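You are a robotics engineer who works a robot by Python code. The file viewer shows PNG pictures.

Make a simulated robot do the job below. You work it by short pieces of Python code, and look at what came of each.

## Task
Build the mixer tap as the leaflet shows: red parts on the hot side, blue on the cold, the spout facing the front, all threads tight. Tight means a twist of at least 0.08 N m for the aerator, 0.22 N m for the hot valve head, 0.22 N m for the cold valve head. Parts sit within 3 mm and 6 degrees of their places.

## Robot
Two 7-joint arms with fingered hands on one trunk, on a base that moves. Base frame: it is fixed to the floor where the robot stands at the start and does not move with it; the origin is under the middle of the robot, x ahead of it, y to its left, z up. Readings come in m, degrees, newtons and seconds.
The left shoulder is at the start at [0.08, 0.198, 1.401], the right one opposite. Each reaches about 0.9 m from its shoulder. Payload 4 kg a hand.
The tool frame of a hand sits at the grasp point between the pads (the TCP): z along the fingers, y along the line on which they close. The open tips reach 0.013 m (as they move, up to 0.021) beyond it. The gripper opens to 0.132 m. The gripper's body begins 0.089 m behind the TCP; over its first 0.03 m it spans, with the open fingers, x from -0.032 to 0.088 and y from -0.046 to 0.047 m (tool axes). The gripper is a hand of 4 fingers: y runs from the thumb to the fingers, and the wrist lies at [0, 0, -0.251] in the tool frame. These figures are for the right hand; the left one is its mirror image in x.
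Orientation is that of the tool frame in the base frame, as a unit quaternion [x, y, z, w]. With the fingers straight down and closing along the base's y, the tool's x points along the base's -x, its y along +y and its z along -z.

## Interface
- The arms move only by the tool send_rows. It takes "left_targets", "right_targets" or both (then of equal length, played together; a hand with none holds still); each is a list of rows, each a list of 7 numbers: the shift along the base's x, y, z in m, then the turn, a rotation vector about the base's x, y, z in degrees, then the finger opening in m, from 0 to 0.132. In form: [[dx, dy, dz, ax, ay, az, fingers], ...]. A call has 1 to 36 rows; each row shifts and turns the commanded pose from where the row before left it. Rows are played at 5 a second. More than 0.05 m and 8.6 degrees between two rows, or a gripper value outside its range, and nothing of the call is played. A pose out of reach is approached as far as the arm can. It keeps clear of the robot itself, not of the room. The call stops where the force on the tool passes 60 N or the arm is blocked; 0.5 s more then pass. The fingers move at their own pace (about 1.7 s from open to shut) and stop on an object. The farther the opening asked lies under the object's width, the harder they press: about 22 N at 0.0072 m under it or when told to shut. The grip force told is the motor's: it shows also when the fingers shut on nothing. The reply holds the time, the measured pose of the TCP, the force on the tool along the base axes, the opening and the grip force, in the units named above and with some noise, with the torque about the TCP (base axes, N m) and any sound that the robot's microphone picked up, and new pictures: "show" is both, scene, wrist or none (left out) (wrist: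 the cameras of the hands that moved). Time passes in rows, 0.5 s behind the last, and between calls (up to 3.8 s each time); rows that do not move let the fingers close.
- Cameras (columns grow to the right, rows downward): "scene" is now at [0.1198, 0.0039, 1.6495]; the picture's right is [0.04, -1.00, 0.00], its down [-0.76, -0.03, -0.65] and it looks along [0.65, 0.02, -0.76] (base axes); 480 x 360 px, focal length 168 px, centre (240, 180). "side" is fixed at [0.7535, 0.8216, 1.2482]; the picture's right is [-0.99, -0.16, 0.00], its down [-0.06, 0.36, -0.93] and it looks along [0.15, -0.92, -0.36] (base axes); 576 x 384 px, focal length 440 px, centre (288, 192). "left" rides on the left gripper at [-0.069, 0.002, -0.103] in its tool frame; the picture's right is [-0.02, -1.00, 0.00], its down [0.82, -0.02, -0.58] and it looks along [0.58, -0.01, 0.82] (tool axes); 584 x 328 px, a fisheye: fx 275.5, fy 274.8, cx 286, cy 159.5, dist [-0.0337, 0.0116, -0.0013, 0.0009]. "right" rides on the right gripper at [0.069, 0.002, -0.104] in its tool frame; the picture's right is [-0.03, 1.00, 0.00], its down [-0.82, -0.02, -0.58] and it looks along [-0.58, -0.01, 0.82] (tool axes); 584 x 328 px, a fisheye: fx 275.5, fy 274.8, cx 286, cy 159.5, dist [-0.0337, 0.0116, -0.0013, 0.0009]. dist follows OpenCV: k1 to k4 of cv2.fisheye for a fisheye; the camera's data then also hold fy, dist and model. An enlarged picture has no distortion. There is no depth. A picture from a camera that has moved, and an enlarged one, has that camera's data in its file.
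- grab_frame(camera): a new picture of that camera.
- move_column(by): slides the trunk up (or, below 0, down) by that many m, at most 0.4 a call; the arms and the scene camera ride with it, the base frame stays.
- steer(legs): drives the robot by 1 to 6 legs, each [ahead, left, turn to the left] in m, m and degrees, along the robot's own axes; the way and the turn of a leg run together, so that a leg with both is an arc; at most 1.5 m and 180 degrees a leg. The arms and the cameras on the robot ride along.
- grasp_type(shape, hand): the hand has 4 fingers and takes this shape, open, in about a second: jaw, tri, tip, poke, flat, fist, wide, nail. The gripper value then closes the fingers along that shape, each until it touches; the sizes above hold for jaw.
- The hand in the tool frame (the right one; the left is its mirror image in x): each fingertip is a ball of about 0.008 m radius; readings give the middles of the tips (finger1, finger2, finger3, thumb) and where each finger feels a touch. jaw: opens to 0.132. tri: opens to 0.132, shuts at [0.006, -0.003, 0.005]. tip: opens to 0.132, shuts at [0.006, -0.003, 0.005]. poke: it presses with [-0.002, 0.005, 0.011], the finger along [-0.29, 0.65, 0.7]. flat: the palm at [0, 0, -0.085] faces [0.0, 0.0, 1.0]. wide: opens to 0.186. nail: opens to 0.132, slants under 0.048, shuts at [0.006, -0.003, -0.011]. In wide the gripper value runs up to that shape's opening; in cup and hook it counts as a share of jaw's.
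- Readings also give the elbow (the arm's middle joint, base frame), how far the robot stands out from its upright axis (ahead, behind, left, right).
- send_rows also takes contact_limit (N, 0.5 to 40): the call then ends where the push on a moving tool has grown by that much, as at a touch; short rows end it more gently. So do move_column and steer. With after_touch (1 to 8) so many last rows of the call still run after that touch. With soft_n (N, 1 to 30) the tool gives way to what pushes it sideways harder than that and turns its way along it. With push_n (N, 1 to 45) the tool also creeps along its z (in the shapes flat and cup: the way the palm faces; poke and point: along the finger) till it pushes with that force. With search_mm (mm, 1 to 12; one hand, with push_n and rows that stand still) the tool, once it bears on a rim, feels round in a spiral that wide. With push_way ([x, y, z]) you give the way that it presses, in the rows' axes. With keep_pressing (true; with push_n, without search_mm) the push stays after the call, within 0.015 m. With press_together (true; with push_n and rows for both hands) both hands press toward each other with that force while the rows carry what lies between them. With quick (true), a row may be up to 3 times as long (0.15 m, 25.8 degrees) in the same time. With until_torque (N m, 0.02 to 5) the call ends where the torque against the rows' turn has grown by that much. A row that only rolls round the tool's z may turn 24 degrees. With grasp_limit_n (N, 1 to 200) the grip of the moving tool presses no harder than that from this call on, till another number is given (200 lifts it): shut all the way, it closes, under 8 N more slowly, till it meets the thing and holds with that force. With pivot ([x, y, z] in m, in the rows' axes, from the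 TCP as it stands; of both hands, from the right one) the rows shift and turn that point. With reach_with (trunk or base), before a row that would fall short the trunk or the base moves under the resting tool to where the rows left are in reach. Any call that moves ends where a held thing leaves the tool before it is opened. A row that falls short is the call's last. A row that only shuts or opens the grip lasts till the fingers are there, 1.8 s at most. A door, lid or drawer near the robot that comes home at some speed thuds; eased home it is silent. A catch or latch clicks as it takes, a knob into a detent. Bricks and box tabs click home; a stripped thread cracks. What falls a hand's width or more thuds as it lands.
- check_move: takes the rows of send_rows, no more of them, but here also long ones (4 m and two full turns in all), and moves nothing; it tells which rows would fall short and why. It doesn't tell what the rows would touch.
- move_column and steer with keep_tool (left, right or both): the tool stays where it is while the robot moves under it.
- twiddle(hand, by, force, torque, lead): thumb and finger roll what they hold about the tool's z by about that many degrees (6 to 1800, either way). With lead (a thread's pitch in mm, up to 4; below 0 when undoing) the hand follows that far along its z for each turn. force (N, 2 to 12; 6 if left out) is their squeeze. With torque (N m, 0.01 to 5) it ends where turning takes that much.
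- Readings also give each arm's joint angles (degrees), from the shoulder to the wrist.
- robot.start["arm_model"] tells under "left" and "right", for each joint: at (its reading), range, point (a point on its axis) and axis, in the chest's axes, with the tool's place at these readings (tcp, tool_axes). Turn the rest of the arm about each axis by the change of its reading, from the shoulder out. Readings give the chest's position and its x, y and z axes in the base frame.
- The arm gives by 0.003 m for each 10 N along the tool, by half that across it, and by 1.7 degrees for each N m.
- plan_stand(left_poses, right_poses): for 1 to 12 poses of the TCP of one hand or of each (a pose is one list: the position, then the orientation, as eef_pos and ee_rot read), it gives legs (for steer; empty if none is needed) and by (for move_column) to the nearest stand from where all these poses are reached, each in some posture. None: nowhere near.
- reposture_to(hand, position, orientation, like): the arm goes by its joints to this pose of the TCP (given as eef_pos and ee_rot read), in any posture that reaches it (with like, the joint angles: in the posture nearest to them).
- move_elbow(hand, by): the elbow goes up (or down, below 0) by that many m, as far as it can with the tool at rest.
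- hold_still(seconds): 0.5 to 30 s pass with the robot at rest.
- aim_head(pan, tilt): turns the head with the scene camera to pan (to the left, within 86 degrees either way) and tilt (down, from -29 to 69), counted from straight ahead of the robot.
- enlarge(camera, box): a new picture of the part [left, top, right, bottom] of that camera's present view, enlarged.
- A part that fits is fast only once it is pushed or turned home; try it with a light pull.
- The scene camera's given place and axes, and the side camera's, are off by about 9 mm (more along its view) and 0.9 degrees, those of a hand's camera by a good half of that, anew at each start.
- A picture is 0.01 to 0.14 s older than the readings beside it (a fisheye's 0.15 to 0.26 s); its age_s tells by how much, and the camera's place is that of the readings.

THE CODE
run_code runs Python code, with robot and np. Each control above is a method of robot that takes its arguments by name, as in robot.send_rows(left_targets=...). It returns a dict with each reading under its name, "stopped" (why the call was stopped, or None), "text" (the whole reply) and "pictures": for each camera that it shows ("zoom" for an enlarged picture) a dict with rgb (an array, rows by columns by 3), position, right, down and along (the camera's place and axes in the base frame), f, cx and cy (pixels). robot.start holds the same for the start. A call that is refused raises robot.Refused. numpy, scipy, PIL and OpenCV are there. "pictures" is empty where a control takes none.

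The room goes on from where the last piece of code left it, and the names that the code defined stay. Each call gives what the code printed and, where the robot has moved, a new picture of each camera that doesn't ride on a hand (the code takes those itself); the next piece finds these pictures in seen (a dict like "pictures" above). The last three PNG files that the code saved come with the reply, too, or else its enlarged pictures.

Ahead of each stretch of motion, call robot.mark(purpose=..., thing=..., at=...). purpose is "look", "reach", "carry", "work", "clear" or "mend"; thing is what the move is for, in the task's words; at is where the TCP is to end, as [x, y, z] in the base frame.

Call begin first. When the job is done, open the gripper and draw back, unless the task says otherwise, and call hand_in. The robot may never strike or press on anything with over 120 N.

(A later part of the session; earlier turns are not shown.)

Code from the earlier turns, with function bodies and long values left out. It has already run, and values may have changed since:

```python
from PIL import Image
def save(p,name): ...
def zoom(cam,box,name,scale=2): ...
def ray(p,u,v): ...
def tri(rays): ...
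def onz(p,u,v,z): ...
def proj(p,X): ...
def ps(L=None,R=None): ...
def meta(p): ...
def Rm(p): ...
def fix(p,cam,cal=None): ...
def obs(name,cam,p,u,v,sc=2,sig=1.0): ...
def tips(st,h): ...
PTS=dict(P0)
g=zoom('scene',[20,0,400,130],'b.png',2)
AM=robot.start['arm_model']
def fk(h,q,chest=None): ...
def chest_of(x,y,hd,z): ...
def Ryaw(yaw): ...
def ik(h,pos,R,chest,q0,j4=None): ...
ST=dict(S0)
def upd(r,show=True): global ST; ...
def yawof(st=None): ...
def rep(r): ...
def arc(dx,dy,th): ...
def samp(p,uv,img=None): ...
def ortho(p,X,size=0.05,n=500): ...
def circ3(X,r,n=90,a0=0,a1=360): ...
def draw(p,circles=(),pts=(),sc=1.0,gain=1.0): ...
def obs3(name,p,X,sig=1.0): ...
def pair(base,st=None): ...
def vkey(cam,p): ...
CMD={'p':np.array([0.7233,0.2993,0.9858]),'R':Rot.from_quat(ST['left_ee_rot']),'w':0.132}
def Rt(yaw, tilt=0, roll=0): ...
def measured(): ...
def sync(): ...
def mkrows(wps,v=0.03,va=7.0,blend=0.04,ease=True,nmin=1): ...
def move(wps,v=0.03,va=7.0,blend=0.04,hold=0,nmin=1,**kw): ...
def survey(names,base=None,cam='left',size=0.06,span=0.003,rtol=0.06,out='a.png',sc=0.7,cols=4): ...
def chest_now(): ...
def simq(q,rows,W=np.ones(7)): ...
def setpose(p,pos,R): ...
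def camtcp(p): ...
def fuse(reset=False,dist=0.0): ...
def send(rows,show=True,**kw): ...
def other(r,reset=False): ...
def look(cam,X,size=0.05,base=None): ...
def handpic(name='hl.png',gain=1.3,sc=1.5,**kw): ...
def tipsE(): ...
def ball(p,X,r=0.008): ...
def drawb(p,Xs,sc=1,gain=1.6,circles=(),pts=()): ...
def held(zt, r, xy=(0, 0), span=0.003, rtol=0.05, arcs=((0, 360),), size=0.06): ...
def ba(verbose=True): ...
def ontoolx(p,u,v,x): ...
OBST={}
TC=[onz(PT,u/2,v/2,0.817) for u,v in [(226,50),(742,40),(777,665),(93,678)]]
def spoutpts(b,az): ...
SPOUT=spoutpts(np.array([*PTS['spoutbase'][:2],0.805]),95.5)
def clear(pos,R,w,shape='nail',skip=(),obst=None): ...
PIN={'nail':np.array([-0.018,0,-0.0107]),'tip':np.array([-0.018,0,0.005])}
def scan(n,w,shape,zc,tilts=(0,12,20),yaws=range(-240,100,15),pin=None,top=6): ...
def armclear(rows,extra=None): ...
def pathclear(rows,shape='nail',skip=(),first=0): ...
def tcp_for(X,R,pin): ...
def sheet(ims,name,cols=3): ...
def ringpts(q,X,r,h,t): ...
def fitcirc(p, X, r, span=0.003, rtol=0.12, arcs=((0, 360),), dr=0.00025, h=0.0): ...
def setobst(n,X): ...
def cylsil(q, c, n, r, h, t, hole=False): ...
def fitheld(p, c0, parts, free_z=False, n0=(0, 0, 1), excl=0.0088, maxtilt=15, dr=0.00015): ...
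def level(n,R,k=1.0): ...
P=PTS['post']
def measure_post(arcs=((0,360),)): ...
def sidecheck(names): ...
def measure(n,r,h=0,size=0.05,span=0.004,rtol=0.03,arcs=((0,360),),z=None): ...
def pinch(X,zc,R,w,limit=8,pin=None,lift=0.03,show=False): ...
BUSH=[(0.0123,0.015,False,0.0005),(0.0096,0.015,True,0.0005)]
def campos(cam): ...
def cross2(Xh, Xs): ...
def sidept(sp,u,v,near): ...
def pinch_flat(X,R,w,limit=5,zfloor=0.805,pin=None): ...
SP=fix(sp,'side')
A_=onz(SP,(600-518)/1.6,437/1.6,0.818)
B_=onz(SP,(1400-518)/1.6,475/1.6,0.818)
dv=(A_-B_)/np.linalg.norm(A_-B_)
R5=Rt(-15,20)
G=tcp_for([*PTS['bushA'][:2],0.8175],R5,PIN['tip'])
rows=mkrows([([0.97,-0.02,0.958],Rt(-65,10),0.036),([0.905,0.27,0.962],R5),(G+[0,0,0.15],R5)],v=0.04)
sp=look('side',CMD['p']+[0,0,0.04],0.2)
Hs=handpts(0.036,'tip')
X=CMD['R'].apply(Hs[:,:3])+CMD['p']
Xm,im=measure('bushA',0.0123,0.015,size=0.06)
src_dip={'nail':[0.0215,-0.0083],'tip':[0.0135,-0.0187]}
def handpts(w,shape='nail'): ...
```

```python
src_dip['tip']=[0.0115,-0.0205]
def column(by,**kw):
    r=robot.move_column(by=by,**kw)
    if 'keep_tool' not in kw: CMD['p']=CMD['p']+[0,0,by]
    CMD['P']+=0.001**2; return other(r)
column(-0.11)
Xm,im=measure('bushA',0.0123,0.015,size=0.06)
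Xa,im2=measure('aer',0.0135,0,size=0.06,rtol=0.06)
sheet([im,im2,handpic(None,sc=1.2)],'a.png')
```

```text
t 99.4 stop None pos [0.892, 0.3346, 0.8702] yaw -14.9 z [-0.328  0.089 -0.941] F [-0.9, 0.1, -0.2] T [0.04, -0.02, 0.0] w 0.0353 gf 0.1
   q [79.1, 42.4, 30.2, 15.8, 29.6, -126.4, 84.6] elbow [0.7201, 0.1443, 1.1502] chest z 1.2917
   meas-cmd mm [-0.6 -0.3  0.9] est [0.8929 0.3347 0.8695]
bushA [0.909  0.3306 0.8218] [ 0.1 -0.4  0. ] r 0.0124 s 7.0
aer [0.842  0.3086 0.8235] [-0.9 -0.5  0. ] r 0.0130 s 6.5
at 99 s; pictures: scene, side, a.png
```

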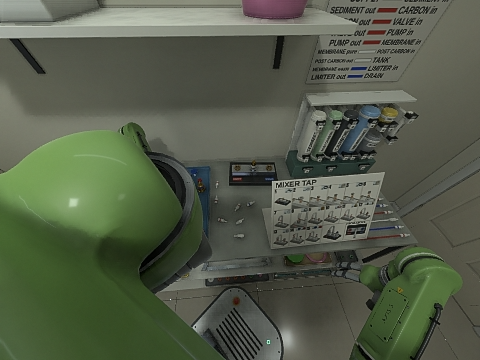

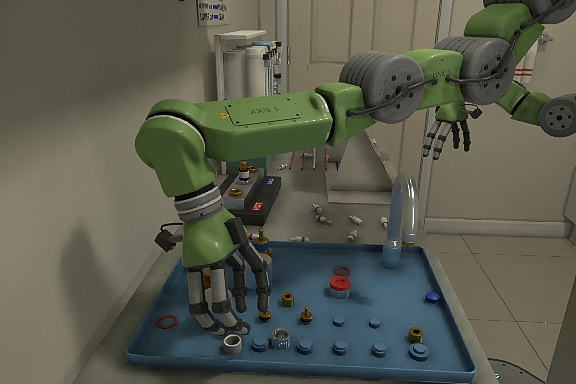

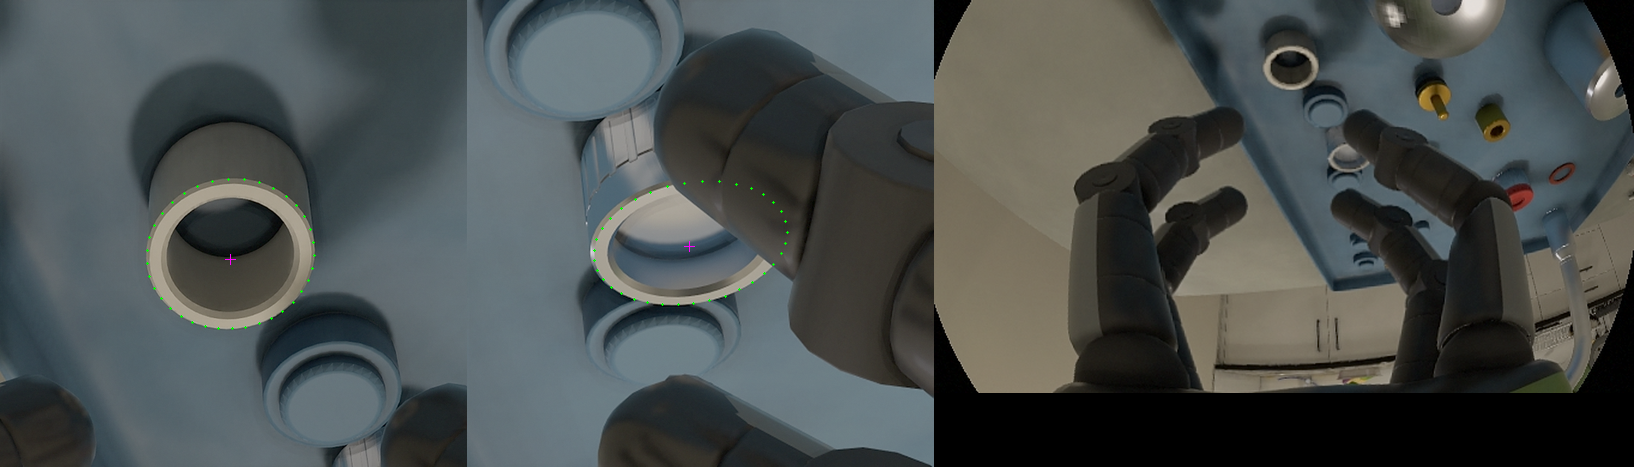

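```python
R5=Rt(-30,20); G=tcp_for([Xm[0],Xm[1],0.8165],R5,PIN['tip'])
rows=mkrows([(G+[0,0,0.014],R5,0.036)],v=0.012,va=5); pathclear(rows,'tip',skip=('bushA',)); print(clear(G,R5,0.036,'tip',skip=('bushA',))[:3])
print(robot.check_move(left_targets=mkrows([(G,R5,0.036)]))['text'][:200])
r=send(rows,show=False)
X2,im=measure('bushA',0.0123,0.015,size=0.06)
ok=pinch(X2,0.8165,R5,0.036,pin=PIN['tip'])
if ok:
    robot.mark(purpose='carry',thing='second white bush onto the post',at=[1.02,-0.18,0.905])
    r=move([(CMD['p']+[0,0,0.035],None,0.0)],v=0.012)
    c0=CMD['p']+CMD['R'].apply(PIN['tip'])+[0,0,0.0055]; a2=look('left',c0,0.045)
    cc,nn,im=fitheld(a2,c0,BUSH,free_z=True)
    sheet([im.resize((440,440)),draw(look('side',c0,0.07),[],[cc],1.15,1.4)],'a.png')
```

```text
hand clear 0.010 ('wall', 4) rows 5
[(np.float64(0.003262545751914205), 'wall'), (np.float64(0.005235329063785437), 'stub0'), (np.float64(0.007519919835487228), 'aer')]
every row is in reach
left fingertips at the last pose, as now bent (base frame): [[0.922, 0.353, 0.816], [0.893, 0.37, 0.828], [0.867, 0.325, 0.828], [0.897, 0.307, 0.815]]
bushA [0.9097 0.3299 0.8218] [ 0.9 -1.1  0. ] r 0.0122 s 7.4
t 103.7 stop None pos [0.8967, 0.3389, 0.828] yaw -30.2 z [-0.295  0.169 -0.94 ] F [0.2, -0.1, 0.4] T [0.04, 0.0, 0.02] w 0.0136 gf 2.9
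   q [77.9, 39.1, 25.0, 22.2, 21.9, -117.6, 66.3] elbow [0.7118, 0.1311, 1.1212] chest z 1.2906
    left_mean force: [0.13, -0.18, 0.81] | left_touch: [[-0.0191, 0.0126, 0.0051], -, -, [-0.0176, -0.0114, 0.0052]] | left joints allow a turn about the tool's z of: [240.0, -100.0]
   meas-cmd mm [ 0.   0.8 -0.3] deg [-0.1 -0.1 -0. ] est [0.8967 0.3377 0.8279]
[[-0.0177, 0.0196, 0.0064], [0.0176, 0.0075, 0.0048], [0.0186, -0.0071, 0.0057], [-0.0185, -0.0189, 0.0058]]
t 105.1 stop None pos [0.8966, 0.3368, 0.8629] yaw -30.2 z [-0.295  0.169 -0.94 ] F [-0.3, -0.8, -1.0] T [-0.01, 0.01, 0.0] w 0.0137 gf 8.1
   q [77.9, 36.5, 32.7, 22.0, 25.8, -124.6, 68.9] elbow [0.7116, 0.1275, 1.1339] chest z 1.2906
    left_touch: [[-0.0189, 0.0123, 0.0044], -, -, [-0.0198, -0.0116, 0.0051]] | left joints allow a turn about the tool's z of: [240.0, -100.0]
   meas-cmd mm [-0.1 -0.2  0.1] deg [-0. -0.  0.] est [0.8967 0.3377 0.8629]
held c(tool mm) [-15.54  -0.13  -0.75] axis tilt [0.6 0.8] score 6.2
at 105 s; pictures: scene, side, a.png
```

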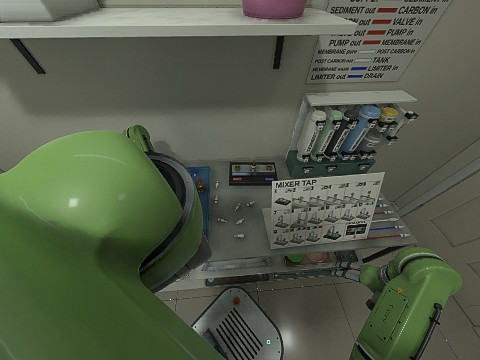

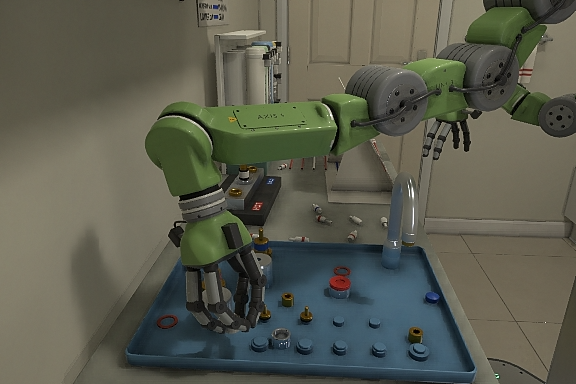

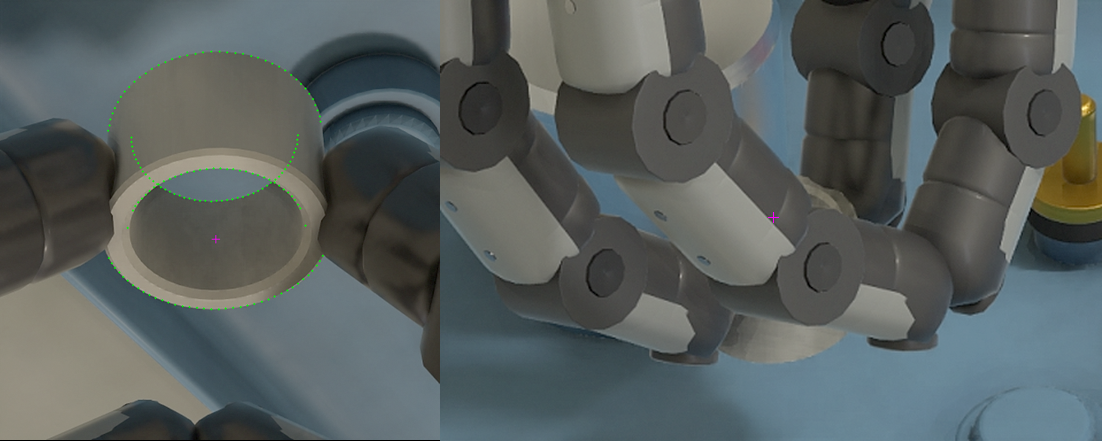

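```python
del OBST['bushA']
HL=CMD['R'].inv().apply(cc-CMD['p'])
Rp=Rt(-95,20); G=tcp_for(P+[0,0,0.016+0.014],Rp,HL); p0=CMD['p'].copy()
rows=mkrows([(p0+[0.0,-0.02,0.08],Rt(-35,20)),([0.96,0.0,0.975],Rt(-80,20)),(G+[-0.003,0.015,0.025],Rp),(G,)],v=0.04)
armclear(rows); pathclear(rows,'tip'); print(robot.check_move(left_targets=rows)['text'][:60])
r=send(rows)
p,Xp=measure_post(arcs=((-190,0),))
c0=CMD['p']+CMD['R'].apply(HL); cc,nn,im=fitheld(look('left',c0,0.045),c0,BUSH)
Pp,e2=cross2(Xp,PTS['post']-[0,0,0.0012])
print('post-held mm',(Xp-(cc-nn*0.016))*1000,(Pp-(cc-nn*0.016))*1000,e2*1000)
sp=look('side',P+[0,0,0.01],0.06)
sheet([draw(p,[(Xp,0.009)],[Xp],0.75,1.5),im.resize((440,440)),draw(sp,[(cc-nn*0.0155,0.0123),(cc,0.012)],[cc,Xp],1.15,1.4)],'a.png',4)
```

```text
arm clear spout 0.063 leaflet 0.063 q end [  19.   38.   41.   22.   32. -137.   67.]
hand clear 0.033 ('shroudA', 0) rows 17
every row is in reach
left fingertips at the last pose, as n
t 109.0 stop None pos [1.027, -0.1818, 0.9458] yaw -95.1 z [ 0.032  0.347 -0.937] F [0.7, -0.1, -0.4] T [-0.03, -0.03, 0.01] w 0.0136 gf 8.0
   q [19.8, 40.1, 42.0, 16.7, 29.2, -132.9, 65.0] elbow [0.7358, -0.1349, 1.1704] chest z 1.2878
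    left_touch: [[-0.0183, 0.0117, 0.005], -, -, [-0.0195, -0.012, 0.005]] | left joints allow a turn about the tool's z of: [250.0, -110.0]
   meas-cmd mm [-1.4 -0.6 -2.5] deg [ 0.3 -0.1  0. ] est [ 1.0269 -0.1814  0.9458]
post [ 1.0272 -0.1975  0.9121] s 4.8
held c(tool mm) [-15.68  -0.03  -0.81] axis tilt [ 0.7 -0.5] score 5.0
post-held mm [  1.8469  -1.2687 -13.1028] [  1.8518  -0.9352 -13.5344] [-0.2239 -0.0477 -0.0394]
at 109 s; pictures: scene, side, a.png
```

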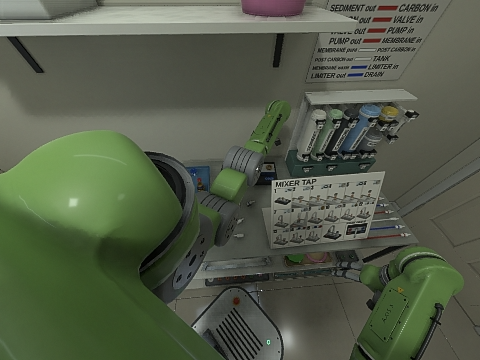

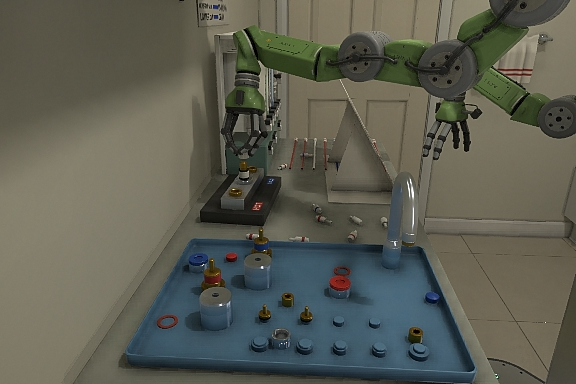

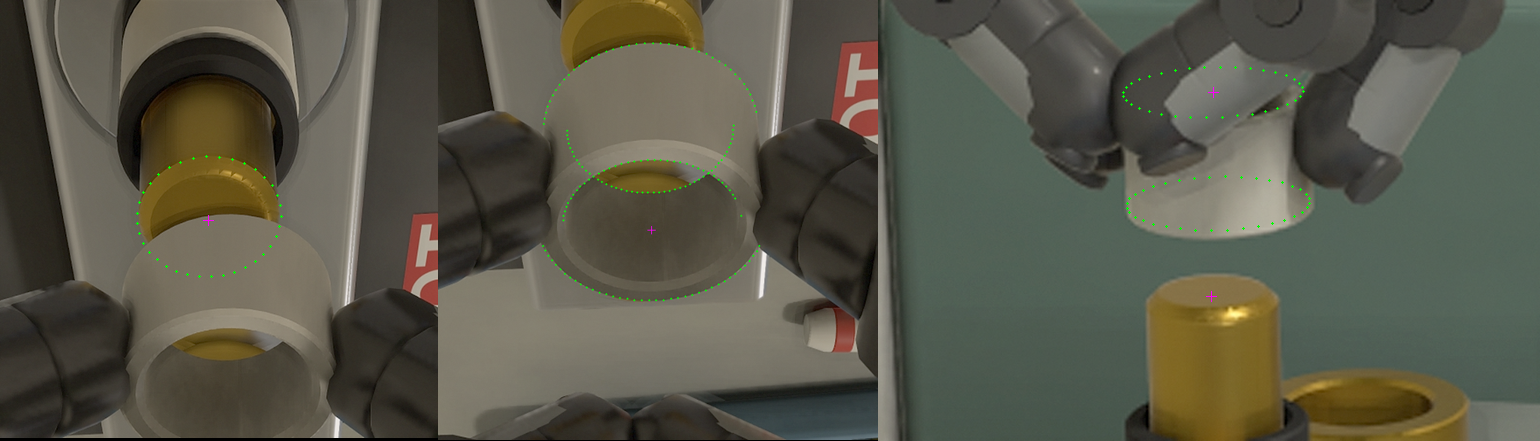

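```python
p0=CMD['p']+[0.0017,-0.0015,0]
r=move([(p0+[0,0,-0.006],),(p0+[0,0,-0.036],)],v=0.004,blend=0,contact_limit=4)
c0=CMD['p']+CMD['R'].apply(HL); a2=look('left',c0,0.06)
sp=look('side',P-[0,0,0.015],0.08)
sheet([draw(a2,[],[],0.6,1.5),draw(sp,[],[c0],0.9,1.4)],'a.png',3)
```

```text
t 111.1 stop stopped in row 8 (left hand): the force on the tool changed by as much as was asked; the commanded pose now lies on the row's line, as far along as the tool got pos [1.0295, -0.1829, 0.9259] yaw -95.2 z [ 0.032  0.344 -0.938] F [-2.1, 2.5, -1.1] T [0.02, 0.06, -0.02] w 0.0135 gf 8.0
   q [19.8, 41.3, 37.8, 17.3, 26.7, -128.7, 63.1] elbow [0.7399, -0.137, 1.1644] chest z 1.2877
    left_touch: [[-0.0189, 0.0111, 0.0051], -, -, [-0.0184, -0.0123, 0.0043]] | left joints allow a turn about the tool's z of: [240.0, -110.0] | stopped in row 8 (left hand): the force on the tool changed by as much as was asked; the commanded pose now lies on the row's line, as far along as the tool got
   meas-cmd mm [ 1.3  0.1 16.1] deg [ 0.  -0.  -0.1] est [ 1.0299 -0.1828  0.9259]
at 111 s; pictures: scene, side, a.png
```

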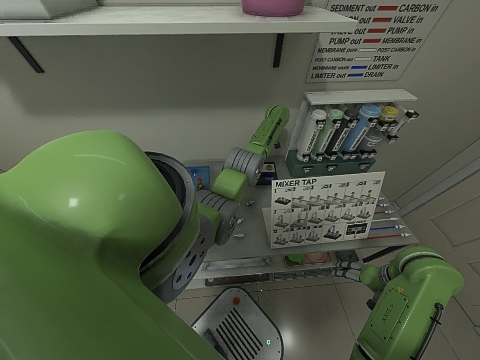

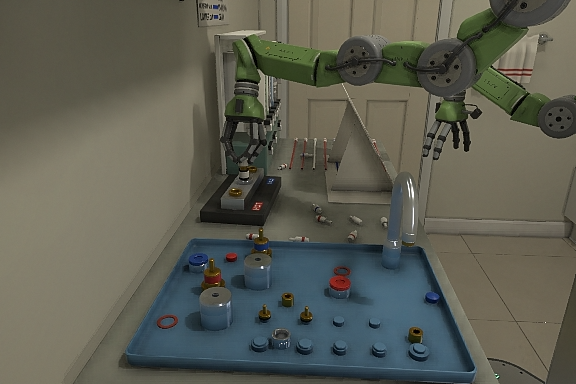

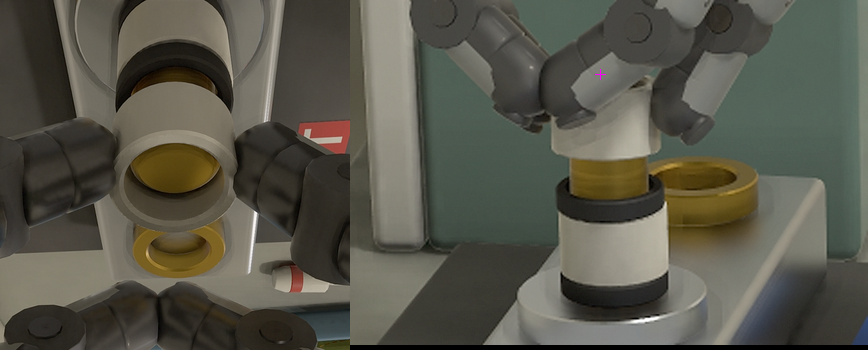

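```python
p0=CMD['p']+[-0.0008,0.0008,0]
r=move([(p0+[0,0,-0.001],),(p0+[0,0,-0.0145],)],v=0.004,blend=0,contact_limit=5)
robot.mark(purpose='clear',thing='second white bush',at=list(CMD['p']+[0,0,0.04]))
r=send([[0,0,0,0,0,0,0.04]],show=False)
r=move([(CMD['p']+[0,0,0.04],None,0.04)],v=0.02,show=False)
sp=look('side',P-[0,0,0.025],0.075)
sp2=look('side',[0.67,0.1,0.91],0.24)
sheet([draw(sp,[],[],1.2,1.4),draw(sp2,[],list(SPOUT[::4,:3]),1.8,1.4)],'a.png',3)
```

```text
t 112.7 stop None pos [1.0285, -0.1827, 0.9135] yaw -95.0 z [ 0.035  0.344 -0.938] F [-0.2, 2.1, 4.2] T [-0.04, -0.02, -0.02] w 0.0124 gf 8.1
   q [19.8, 40.8, 36.6, 17.9, 25.6, -126.7, 62.3] elbow [0.7407, -0.136, 1.1601] chest z 1.2884
    left_touch: [[-0.0182, 0.0115, 0.0043], -, -, [-0.0177, -0.0117, 0.004]] | left joints allow a turn about the tool's z of: [240.0, -110.0]
   meas-cmd mm [-0.7 -0.9  2.5] deg [-0.1 -0.2  0.1] est [ 1.0287 -0.1824  0.9127]
at 116 s; pictures: scene, side, a.png
```

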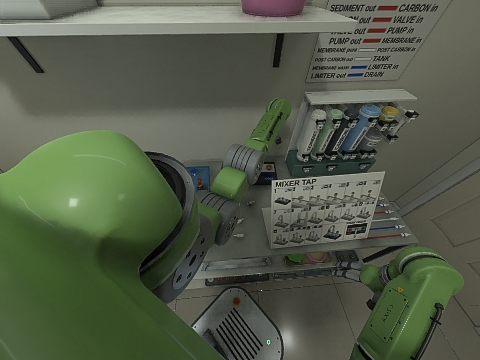

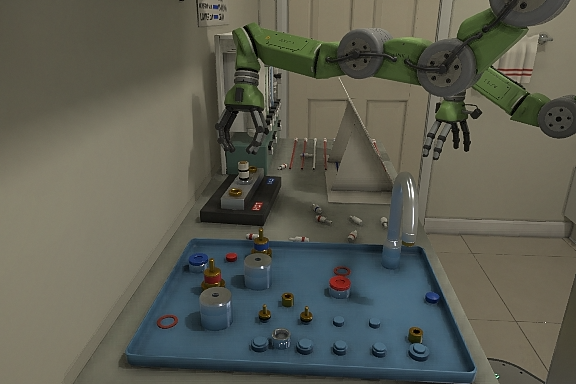

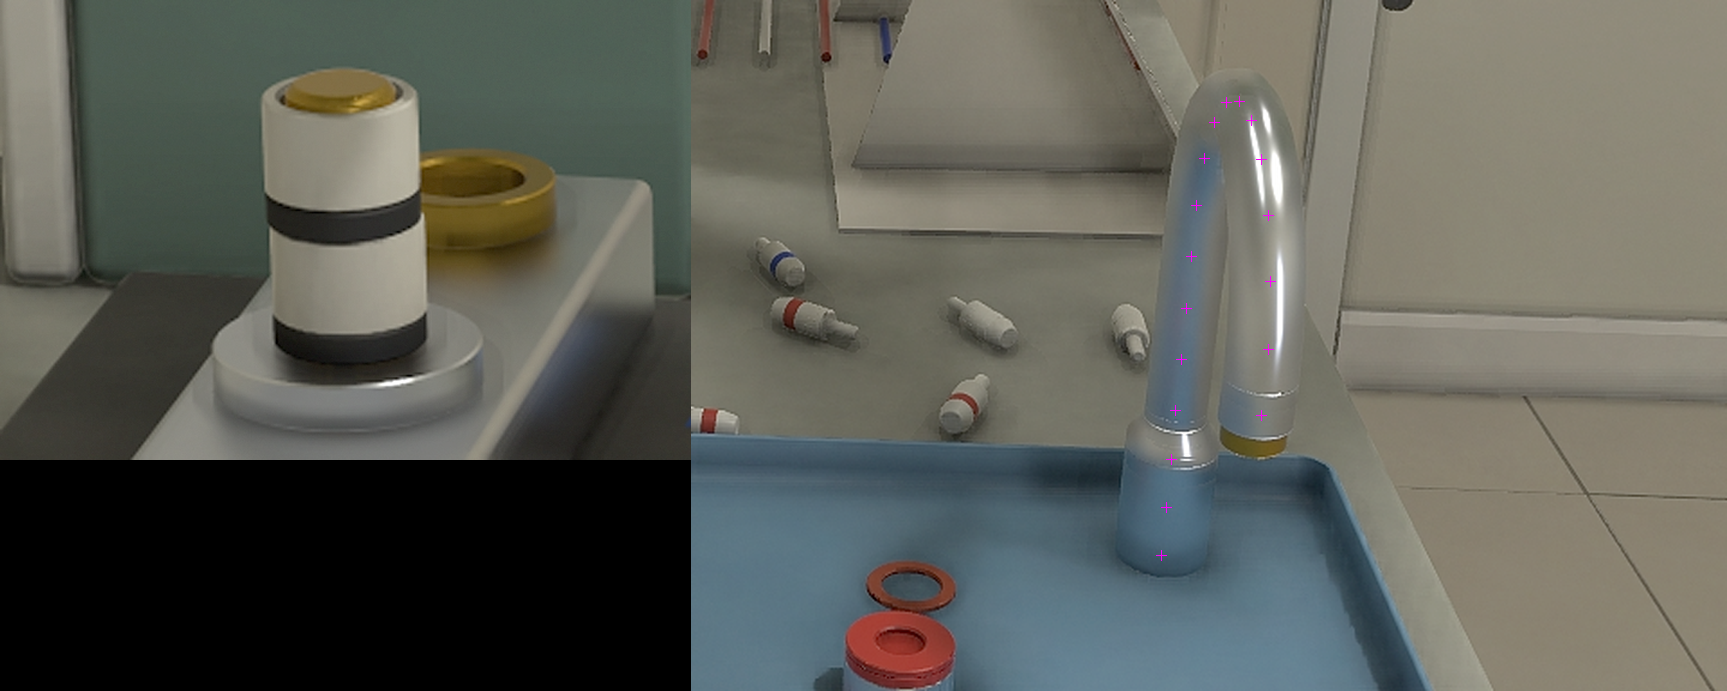

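```python
g2=zoom('scene',[260,0,380,90],'a.png',2)
G0=fix(g,'scene'); print(meta(g)['position'],meta(g2)['position'])
im=Image.fromarray(g['rgb']).crop((300,30,440,135)).resize((840,630),Image.LANCZOS); im.save('b.png')
```

```text
[0.1198 0.0039 1.6495] [ 0.397  -0.1231  1.532 ]
at 116 s; pictures: a.png, b.png
```

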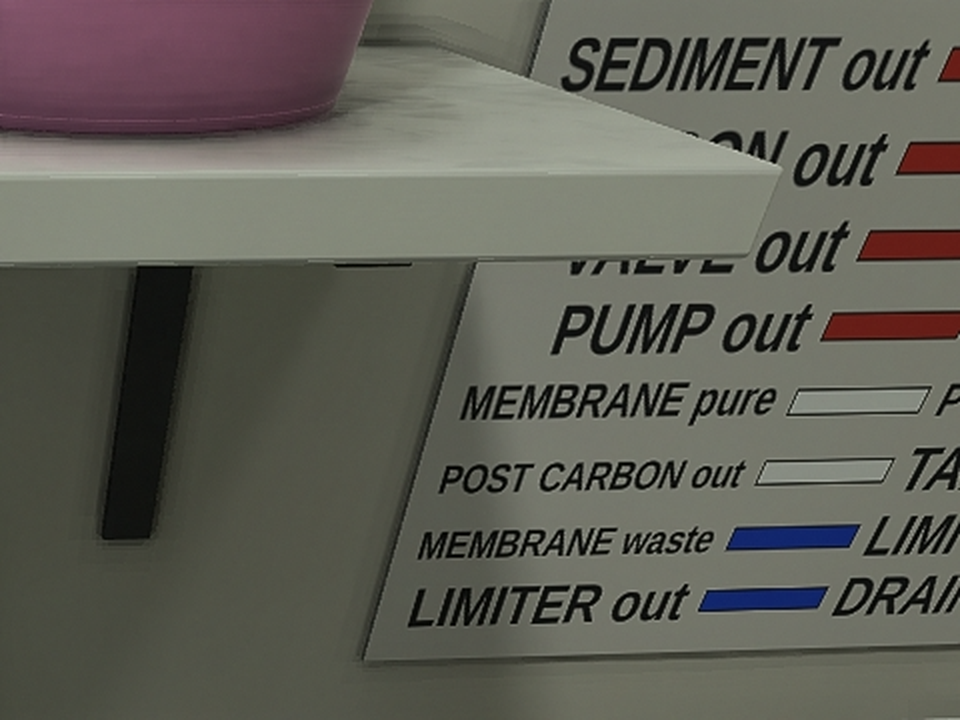

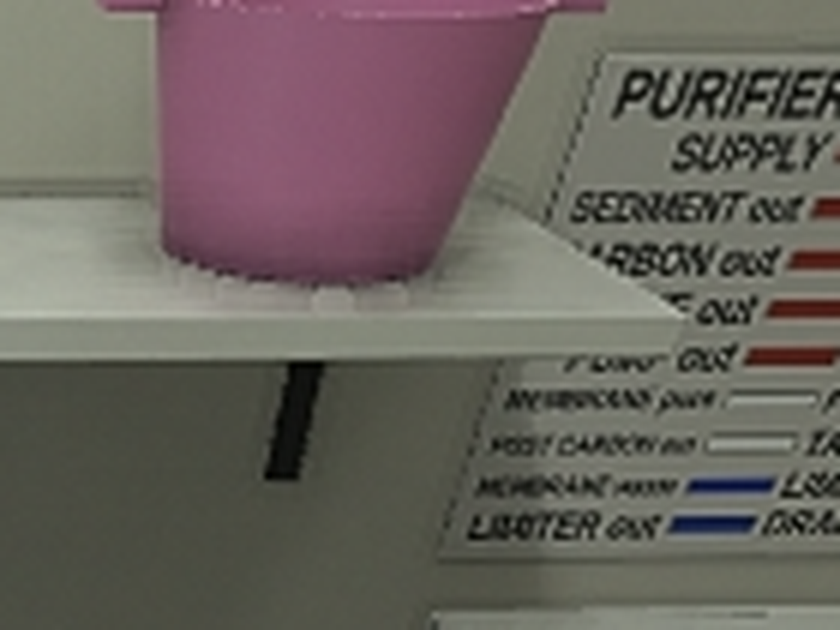

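```python
G2=fix(g2,'scene')
print('top front',tri([ray(G0,300+688/6,30+317/6),ray(G2,783/2,168/2)]))
print('bottom front',tri([ray(G0,300+668/6,30+357/6),ray(G2,748/2,256/2)]))
print('top back',tri([ray(G0,300+490/6,30+198/6),ray(G2,440/2,46/2)]))
print('bracket',tri([ray(G0,300+281/6,30+478/6),ray(G2,126/2,538/2)]))
# where does the side camera see the spout's outline?
sb=np.array([*PTS['spoutbase'][:2],0.805]); st_=PTS['spouttip']; az=np.degrees(np.arctan2(st_[1]-sb[1],st_[0]-sb[0])); print(az,np.linalg.norm((st_-sb)[:2]),st_[2]-sb[2])
tapaz=np.degrees(np.arctan2(*(PTS['hot']-PTS['cold'])[1::-1]))+90; print('front azimuth',tapaz)
def Rsp(az,roll,pitch=0,flip=False):
    # tool x along the spout's plane; camera toward the hub unless flip
    return Rt(az+180+(180 if flip else 0),pitch,roll)
apex=sb+0.0625*np.array([np.cos(np.radians(az)),np.sin(np.radians(az)),0])+[0,0,0.195]
for cz in (1.29,1.40):
  ch=chest_of(0.2888,-0.0993,-45.2,cz)
  for flip in (False,True):
    for roll in (0,-20,-35,20,35):
        R=Rsp(az,roll,0,flip); R_b=Rsp(tapaz,roll,0,flip)
        wz=apex+R.apply([0,0,-0.256])
        q1,e1,e2=ik('left',apex,R,ch,np.array([80,0,60,60,50,-140,0.]))
        q1b,e1b,e2b=ik('left',apex+[0,0,0.065],R,ch,q1)
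        q2,e3,e4=ik('left',np.array([0.965,-0.1965,1.125]),R_b,ch,np.array([25,20,50,50,50,-140,q1[6]+85]))
        print(cz,flip,roll,'wrist',np.round(wz,2),np.round(q1),'%.0f %.0f | up %.0f %.0f |'%(e1,e2,e1b,e2b),np.round(q2),'%.0f %.0f'%(e3,e4))
Image.new('RGB',(8,8)).save('x.png')
```

```text
top front (array([ 0.9189, -0.3852,  1.4529]), [np.float64(0.0009110915206844962), np.float64(0.0009110915206845089)])
bottom front (array([ 0.9227, -0.3863,  1.4339]), [np.float64(2.955277897164334e-05), np.float64(2.9552778971732398e-05)])
top back (array([ 1.1927, -0.3631,  1.4524]), [np.float64(0.0010820029884779211), np.float64(0.001082002988478041)])
bracket (array([ 1.1764, -0.2641,  1.2843]), [np.float64(0.000605310032546547), np.float64(0.000605310032546596)])
95.59588646876131 0.12435882136501179 0.11241891632076517
front azimuth 180.73094091370265
1.29 False 0 wrist [0.67 0.12 1.26] [  82.  -66.   95.   93.   74. -164.   43.] 37 4 | up 70 10 | [  25.   30.   86.    2.   64. -152.  172.] 17 4
1.29 False -20 wrist [0.58 0.11 1.24] [  98.  -66.   76.  121.   85. -158.   30.] 0 0 | up 27 4 | [  18.   37.   75.    2.   46. -156.  172.] 30 7
1.29 False -35 wrist [0.52 0.11 1.21] [ 107.  -66.   60.  134.   76. -132.    5.] 15 2 | up 15 2 | [  13.   43.   63.    2.   33. -159.  172.] 36 8
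1.29 False 20 wrist [0.76 0.13 1.24] [  76.  -66.   95.   84.   64. -164.   44.] 72 12 | up 108 18 | [  34.   24.   92.    2.   82. -149.  172.] 0 0
1.29 False 35 wrist [0.81 0.14 1.21] [  74.  -63.   95.   73.   56. -164.   42.] 106 18 | up 140 24 | [  41.   16.   90.   14.   96. -145.  170.] 0 0
1.29 True 0 wrist [0.67 0.12 1.26] [  82.  -66.   95.   93.   74. -164. -137.] 37 4 | up 70 10 | [  25.   33.   83.    2.   74. -164.    5.] 3 1
1.29 True -20 wrist [0.76 0.13 1.24] [  76.  -66.   95.   84.   64. -164. -136.] 72 12 | up 108 18 | [  34.   24.   92.    3.   83. -150.   -7.] 0 0
1.29 True -35 wrist [0.81 0.14 1.21] [  74.  -63.   95.   73.   56. -164. -138.] 106 18 | up 140 24 | [  41.   16.   90.   14.   96. -145.  -10.] 0 0
1.29 True 20 wrist [0.58 0.11 1.24] [  98.  -63.   73.  123.   91. -164. -144.] 0 0 | up 27 4 | [  17.   40.   71.    2.   53. -164.    4.] 21 4
1.29 True 35 wrist [0.52 0.11 1.21] [ 107.  -63.   58.  135.   78. -135. -172.] 15 2 | up 15 2 | [  12.   50.   55.    2.   39. -164.    3.] 33 5
1.4 False 0 wrist [0.67 0.12 1.26] [  83.  -60.   77.   96.   60. -148.   29.] 0 0 | up 9 1 | [  25.   18.   77.   17.   60. -147.  171.] 0 0
1.4 False -20 wrist [0.58 0.11 1.24] [  99.  -57.   49.  123.   60. -127.    2.] 0 0 | up 0 0 | [  16.   31.   71.    2.   40. -146.  172.] 2 1
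1.4 False -35 wrist [0.52 0.11 1.21] [ 107.  -66.   47.  125.   58. -103.  -21.] 15 2 | up 15 2 | [  12.   38.   58.    2.   28. -148.  172.] 14 3
1.4 False 20 wrist [0.76 0.13 1.24] [  74.  -56.   95.   63.   65. -164.   47.] 13 2 | up 46 8 | [  34.   10.   76.   30.   77. -143.  166.] 0 0
1.4 False 35 wrist [0.81 0.14 1.21] [  71.  -37.   95.   31.   60. -164.   50.] 50 3 | up 90 12 | [  41.    6.   72.   38.   89. -138.  161.] 0 0
1.4 True 0 wrist [0.67 0.12 1.26] [  83.  -51.   64.  104.   74. -164. -137.] 0 0 | up 9 1 | [  25.   18.   76.   19.   61. -149.   -8.] 0 0
1.4 True -20 wrist [0.76 0.13 1.24] [  74.  -56.   95.   63.   65. -164. -133.] 13 2 | up 46 8 | [  34.   10.   76.   30.   77. -143.  -14.] 0 0
1.4 True -35 wrist [0.81 0.14 1.21] [  71.  -37.   95.   31.   60. -164. -130.] 50 3 | up 90 12 | [  41.    6.   72.   38.   89. -138.  -19.] 0 0
1.4 True 20 wrist [0.58 0.11 1.24] [  98.  -36.   21.  139.   71. -142. -165.] 0 0 | up 0 0 | [  16.   30.   68.    7.   44. -151.   -4.] 0 0
1.4 True 35 wrist [0.52 0.11 1.21] [ 107.  -31.    9.  147.   78. -136. -172.] 23 5 | up 15 2 | [  11.   41.   55.    2.   35. -155.    2.] 0 0
at 116 s; pictures: x.png
```

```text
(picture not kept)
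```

```python
hubA=sb+[0,0,0.026]; hubB=np.array([1.027,-0.196,0.8682+0.026])
for cz in (1.29,1.40):
  ch=chest_of(0.2888,-0.0993,-45.2,cz)
  for tilt in (35,42):
    for yaw in (-25,-10,5,20,35):
        R=Rt(yaw,tilt); Rb=Rt(yaw+85.1,tilt)
        q=np.array([60,-10,50,60,40,-140,100.])
        q1,e1,e2=ik('left',hubA,R,ch,q,j4=40); q1b,e1b,e2b=ik('left',hubA+[0,0,0.06],R,ch,q1,j4=40)
        AM['left']['range'][6]=[-400,400]
        q2,e3,e4=ik('left',hubB,Rb,ch,np.array([40,30,30,30,80,-100,q1[6]+80]),j4=20)
        AM['left']['range'][6]=[-172,172]
        print(cz,tilt,yaw,np.round(q1),'%.0f %.0f | up %.0f %.0f |'%(e1,e2,e1b,e2b),np.round(q2),'%.0f %.0f'%(e3,e4))
Image.new('RGB',(8,8)).save('x.png')
```

```text
1.29 35 -25 [  48.  -49.   95.   41.   54. -162.  130.] 0 0 | up 38 5 | [  40.   66.   -3.   20.   73. -120.  196.] 0 0
1.29 35 -10 [  54.  -45.   95.   35.   62. -164.  142.] 6 0 | up 50 6 | [  41.   39.   31.   20.   75. -119.  211.] 0 0
1.29 35 5 [  61.  -41.   95.   31.   67. -164.  153.] 11 1 | up 59 6 | [  42.   23.   50.   21.   70. -110.  220.] 0 0
1.29 35 20 [  67.  -40.   95.   29.   73. -164.  163.] 13 1 | up 64 5 | [ 41.   9.  64.  21.  64. -99. 229.] 0 0
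1.29 35 35 [  73.  -41.   95.   30.   79. -164.  172.] 12 1 | up 62 5 | [ 39.  -2.  76.  21.  54. -88. 240.] 0 0
1.29 42 -25 [  47.  -41.   95.   27.   54. -164.  134.] 8 0 | up 55 5 | [  42.   71.  -12.   19.   78. -120.  193.] 8 1
1.29 42 -10 [  53.  -34.   95.   17.   60. -164.  144.] 14 0 | up 67 2 | [  44.   43.   24.   20.   81. -119.  208.] 0 0
1.29 42 5 [  60.  -28.   95.   10.   67. -164.  154.] 16 0 | up 68 0 | [  44.   23.   47.   21.   77. -109.  216.] 0 0
1.29 42 20 [  67.  -26.   95.    7.   73. -164.  163.] 16 0 | up 69 1 | [ 43.   7.  64.  21.  70. -97. 224.] 0 0
1.29 42 35 [  73.  -27.   95.    8.   80. -164.  172.] 16 0 | up 68 0 | [ 41.  -6.  77.  21.  60. -83. 232.] 0 0
1.4 35 -25 [  48.  -34.   69.   41.   35. -137.  113.] 0 0 | up 0 0 | [  40.   64.  -12.   19.   62. -101.  180.] 23 4
1.4 35 -10 [  54.  -29.   66.   40.   44. -142.  126.] 0 0 | up 0 0 | [ 41.  62. -12.  19.  63. -94. 187.] 4 1
1.4 35 5 [  60.  -27.   64.   40.   52. -146.  138.] 0 0 | up 0 0 | [ 42.  33.  24.  20.  64. -93. 204.] 0 0
1.4 35 20 [  67.  -26.   63.   40.   59. -148.  148.] 0 0 | up 0 0 | [ 41.  17.  43.  21.  59. -84. 215.] 0 0
1.4 35 35 [  73.  -26.   64.   40.   63. -147.  157.] 0 0 | up 0 0 | [ 39.   4.  56.  21.  52. -74. 227.] 0 0
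1.4 42 -25 [  46.  -24.   59.   40.   42. -149.  123.] 0 0 | up 0 0 | [  42.   63.  -12.   19.   69. -104.  179.] 34 5
1.4 42 -10 [  53.  -20.   56.   39.   54. -156.  138.] 0 0 | up 0 0 | [ 44.  61. -12.  19.  70. -96. 185.] 12 2
1.4 42 5 [  60.  -17.   54.   38.   64. -160.  151.] 0 0 | up 0 0 | [ 44.  37.  18.  20.  71. -93. 198.] 0 0
1.4 42 20 [  67.  -16.   54.   37.   71. -162.  161.] 0 0 | up 0 0 | [ 43.  16.  41.  21.  67. -83. 208.] 0 0
1.4 42 35 [  73.  -16.   54.   37.   76. -160.  169.] 0 0 | up 0 0 | [ 41.   2.  56.  21.  59. -70. 218.] 0 0
at 116 s; pictures: x.png
```

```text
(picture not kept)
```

```python
ch=chest_of(0.2888,-0.0993,-45.2,1.36)
def allsol(pos,R,ch,q123,j4=30):
    out=[]; AM['left']['range'][6]=[-400,400]
    for s in ([50,-130,0],[-50,130,0],[130,130,0],[-130,-130,0],[130,-100,100],[-130,100,-100]):
        q,e1,e2=ik('left',pos,R,ch,np.array(list(q123)+[j4]+s,float),j4=j4); q[6]=(q[6]+180)%360-180
        if e1<1 and e2<0.5 and not any(np.abs(q[4:6]-o[4:6]).max()<25 for o in out): out.append(q)
    AM['left']['range'][6]=[-172,172]; return out
for nme,pos,R,q3 in [('pick',hubA,Rt(5,38),[60,-20,60]),('pick up',hubA+[0,0,0.06],Rt(5,38),[60,-20,60]),('place',hubB,Rt(90,38),[42,30,30]),('post vert yaw0',np.array([1.027,-0.196,0.9]),Rt(0),[26,30,30]),('aer pick',PTS['aer'],Rt(200,45),[95,-20,40]),('aer 70',np.array([0.9,-0.197,0.98]),Rt(70,45),[40,0,40]),('aer 170',np.array([0.9,-0.197,0.98]),Rt(170,45),[15,-20,60])]:
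    print(nme,[list(np.round(q).astype(int).tolist()) for q in allsol(pos,R,ch,q3)])
Image.new('RGB',(8,8)).save('x.png')
```

```text
pick [[60, -30, 80, 27, 57, -152, 143], [60, -30, 80, 27, 110, 151, -163]]
pick up []
place [[43, 29, 26, 31, 70, -103, -148]]
post vert yaw0 [[27, 36, 26, 29, 36, -112, 145], [27, 36, 26, 30, 143, 112, -108]]
aer pick [[100, -34, 76, 33, 50, -48, -133], [100, -35, 77, 30, -154, 47, 21]]
aer 70 [[44, 0, 65, 32, 98, -138, -135], [44, 8, 40, 58, 164, 152, -65]]
aer 170 [[13, -62, 95, 63, -1, -64, -46], [13, -62, 95, 63, 144, 64, 99]]
at 116 s; pictures: x.png
```

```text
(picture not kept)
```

```python
robot.mark(purpose='reach',thing='spout',at=[0.678,0.060,0.835])
column(0.065)
SPOUT=spoutpts(sb,95.6)
RS=Rt(-3,34); PINC=np.array([0,0,0.005]); hubA=sb+[0,0,0.025]
G=tcp_for(hubA,RS,PINC); lean=np.array([np.cos(np.radians(-3)),np.sin(np.radians(-3)),0])
pre=G+lean*0.055+[0,0,0.035]
rows=mkrows([([0.92,-0.07,0.99],Rt(-60,26),0.052),(pre+lean*0.04+[0,0,0.035],RS),(pre,RS)],v=0.035)
rows2=rows+[list((G-pre)/4)+[0,0,0,0.052]]*4+[[0,0,0.02,0,0,0,0.052]]*3
print(armclear(rows2)[:,0].round(3)); pathclear(rows,'tip'); print(clear(G,RS,0.052,'tip')[:3])
for q in simq(ST['left_joint angles'],rows2)[-8:]: print(np.round(q))
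print(robot.check_move(left_targets=[[float(x) for x in r_] for r_ in rows2])['text'][:300])
Image.new('RGB',(8,8)).save('x.png')
```

```text
t 117.7 stop None pos [1.0296, -0.1831, 1.0174] yaw -95.1 z [ 0.033  0.343 -0.939] F [0.8, 0.9, 0.4] T [-0.02, 0.0, 0.02] w 0.039 gf 0.1
   q [19.8, 41.2, 43.0, 14.8, 29.2, -132.8, 64.9] elbow [0.7405, -0.1349, 1.2431] chest z 1.3505
   meas-cmd mm [-0.1 -0.3 -1.1] est [ 1.0291 -0.183   1.0171]
arm clear spout 0.045 leaflet 0.121 q end [  57.  -44.   95.   35.   62. -162.  145.]
[0.215 0.208 0.202 0.198 0.196 0.194 0.191 0.188 0.184 0.176 0.165 0.151 0.136 0.121 0.105 0.089 0.081 0.072 0.063 0.055 0.045 0.056 0.066 0.066]
hand clear 0.029 ('wall', 16) rows 17
[(np.float64(0.0008128438465034929), 'wall'), (np.float64(0.009139410260208109), 'spout'), (np.float64(0.04408952457280864), 'fibB')]
[  54.  -26.   94.   13.   54. -150.  138.]
[  55.  -30.   94.   16.   53. -149.  137.]
[  55.  -34.   94.   19.   51. -147.  135.]
[  56.  -38.   93.   23.   49. -145.  133.]
[  56.  -41.   93.   26.   48. -144.  131.]
[  56.  -43.   95.   29.   53. -151.  137.]
[  56.  -45.   95.   35.   63. -162.  146.]
[  57.  -44.   95.   35.   62. -162.  145.]
left hand would fall short: row 24 (row 24: joint 3, 6 at its end (1 is at the shoulder); short by 0.01 m and 0.0 degrees; the last pose is in reach with the trunk moved by 0.05 m; with reach_with the robot looks for a place from which the rows are in reach)
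left fingertips at the last pose, as now
at 118 s; pictures: scene, side, x.png
```

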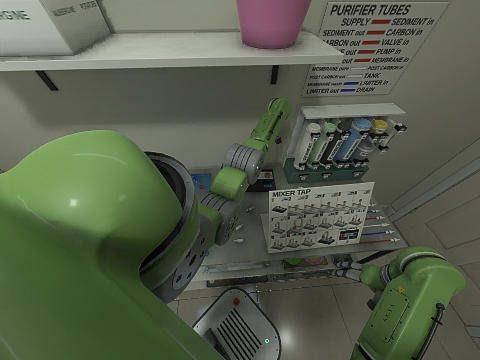

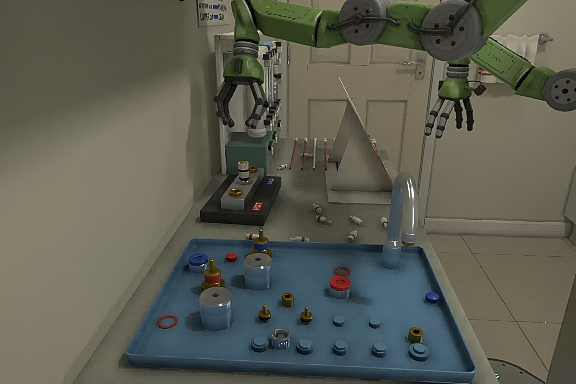

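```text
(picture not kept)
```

```python
RS=Rt(0,34); hubA=sb+[0,0,0.026]; G=tcp_for(hubA,RS,PINC); lean=np.array([1.,0,0])
pre=G+lean*0.05+[0,0,0.022]
print(clear(G,RS,0.045,'tip')[:3])
rows=mkrows([([0.92,-0.07,0.98],Rt(-60,26),0.045),(pre+lean*0.04+[0,0,0.035],RS),(pre,RS)],v=0.035)
pathclear(rows,'tip'); r=send(rows)
p=look('left',sb+[0,0,0.025],0.09)
def cylframe(b,r,h): return [(b,r),(b+[0,0,h],r)]
sp=look('side',sb+[0.03,0,0.10],0.28)
sheet([draw(p,cylframe(sb,0.0165,0.041),[],0.9,1.5),draw(sp,[],[],1.4,1.4)],'a.png')
```

```text
[(np.float64(0.004879573745366447), 'wall'), (np.float64(0.00905201683332521), 'spout'), (np.float64(0.04650241997678061), 'fibB')]
hand clear 0.019 ('wall', 16) rows 17
t 121.5 stop None pos [0.7283, 0.0595, 0.8577] yaw -0.0 z [-0.562  0.    -0.827] F [-0.2, 0.5, 0.5] T [0.0, 0.0, 0.0] w 0.0438 gf 0.0
   q [56.5, -25.2, 87.1, 18.8, 55.7, -151.1, 140.4] elbow [0.5789, 0.0023, 1.1543] chest z 1.3518
    left joints allow a turn about the tool's z of: [320.0, -40.0]
   meas-cmd mm [ 0.5 -0.5 -0.2] deg [0.1 0.1 0.1] est [0.7279 0.06   0.857 ]
at 122 s; pictures: scene, side, a.png
```

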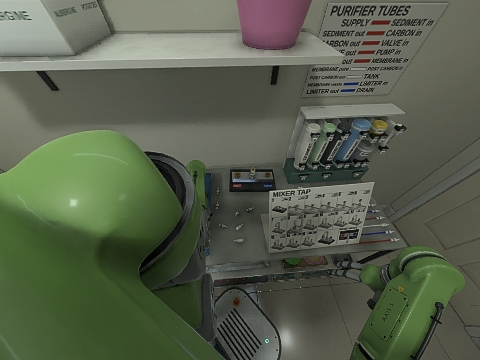

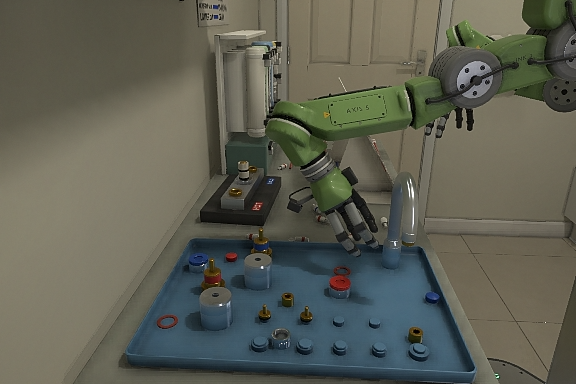

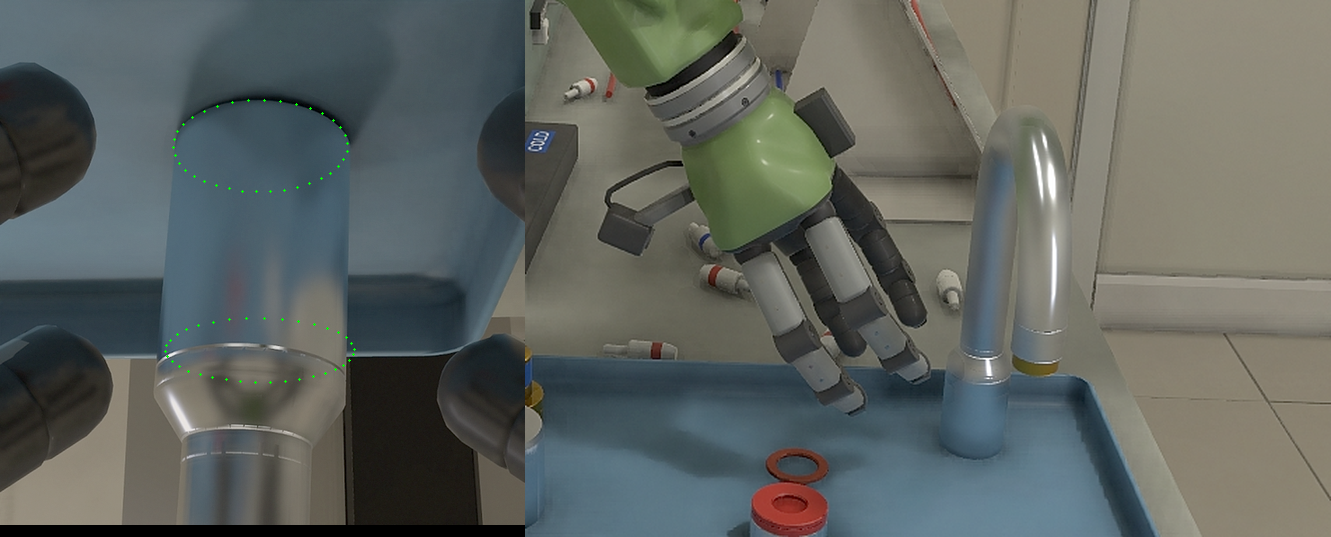

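```python
hubA=sb+[0,0.0008,0.028]; G=tcp_for(hubA,RS,PINC)
r=move([(G+[0.012,0,0.004],RS,0.045),(G,RS,0.045)],v=0.006,blend=0.01,contact_limit=3)
if not r['stopped']:
    r=send([[0,0,0,0,0,0,0.0]]*3,grasp_limit_n=200); print(ST['left_fingertips'])
p=look('left',sb+[0,0,0.025],0.09); sp=look('side',sb+[0.0,0.02,0.09],0.26)
sheet([draw(p,cylframe(sb,0.0165,0.046),[],0.8,1.5),draw(sp,[],[],1.2,1.4)],'a.png')
```

```text
t 124.4 stop None pos [0.6754, 0.0605, 0.8381] yaw -0.0 z [-0.562  0.    -0.827] F [-0.2, -0.5, 0.6] T [0.01, 0.0, 0.01] w 0.0438 gf 0.1
   q [58.4, -38.7, 88.8, 28.8, 50.9, -146.5, 134.8] elbow [0.5302, -0.006, 1.1371] chest z 1.3518
    left joints allow a turn about the tool's z of: [320.0, -40.0]
   meas-cmd mm [-1.8 -0.6  0.8] deg [0.  0.1 0.1] est [0.6767 0.0609 0.8375]
t 126.3 stop None pos [0.6751, 0.061, 0.8379] yaw 0.1 z [-0.555  0.004 -0.832] F [-1.1, 1.3, 0.3] T [0.11, -0.3, -0.09] w 0.0183 gf 18.7
   q [58.4, -39.1, 88.8, 29.5, 50.6, -146.2, 134.6] elbow [0.533, -0.0075, 1.1413] chest z 1.3504
    left_mean force: [0.16, 0.44, 0.16] | left_touch: [[-0.0138, 0.0117, 0.0106], [0.0142, 0.0088, 0.0025], [0.0162, -0.0102, 0.0035], [-0.0155, -0.0127, 0.0064]] | left joints allow a turn about the tool's z of: [320.0, -40.0]
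   meas-cmd mm [-0.6  0.8  0.3] deg [ 0.2 -0.3 -0.1] est [0.6765 0.0611 0.8376]
[[-0.019, 0.0149, 0.0048], [0.0183, 0.012, 0.0045], [0.0179, -0.0139, 0.0043], [-0.0193, -0.0165, 0.0037]]
at 126 s; pictures: scene, side, a.png
```

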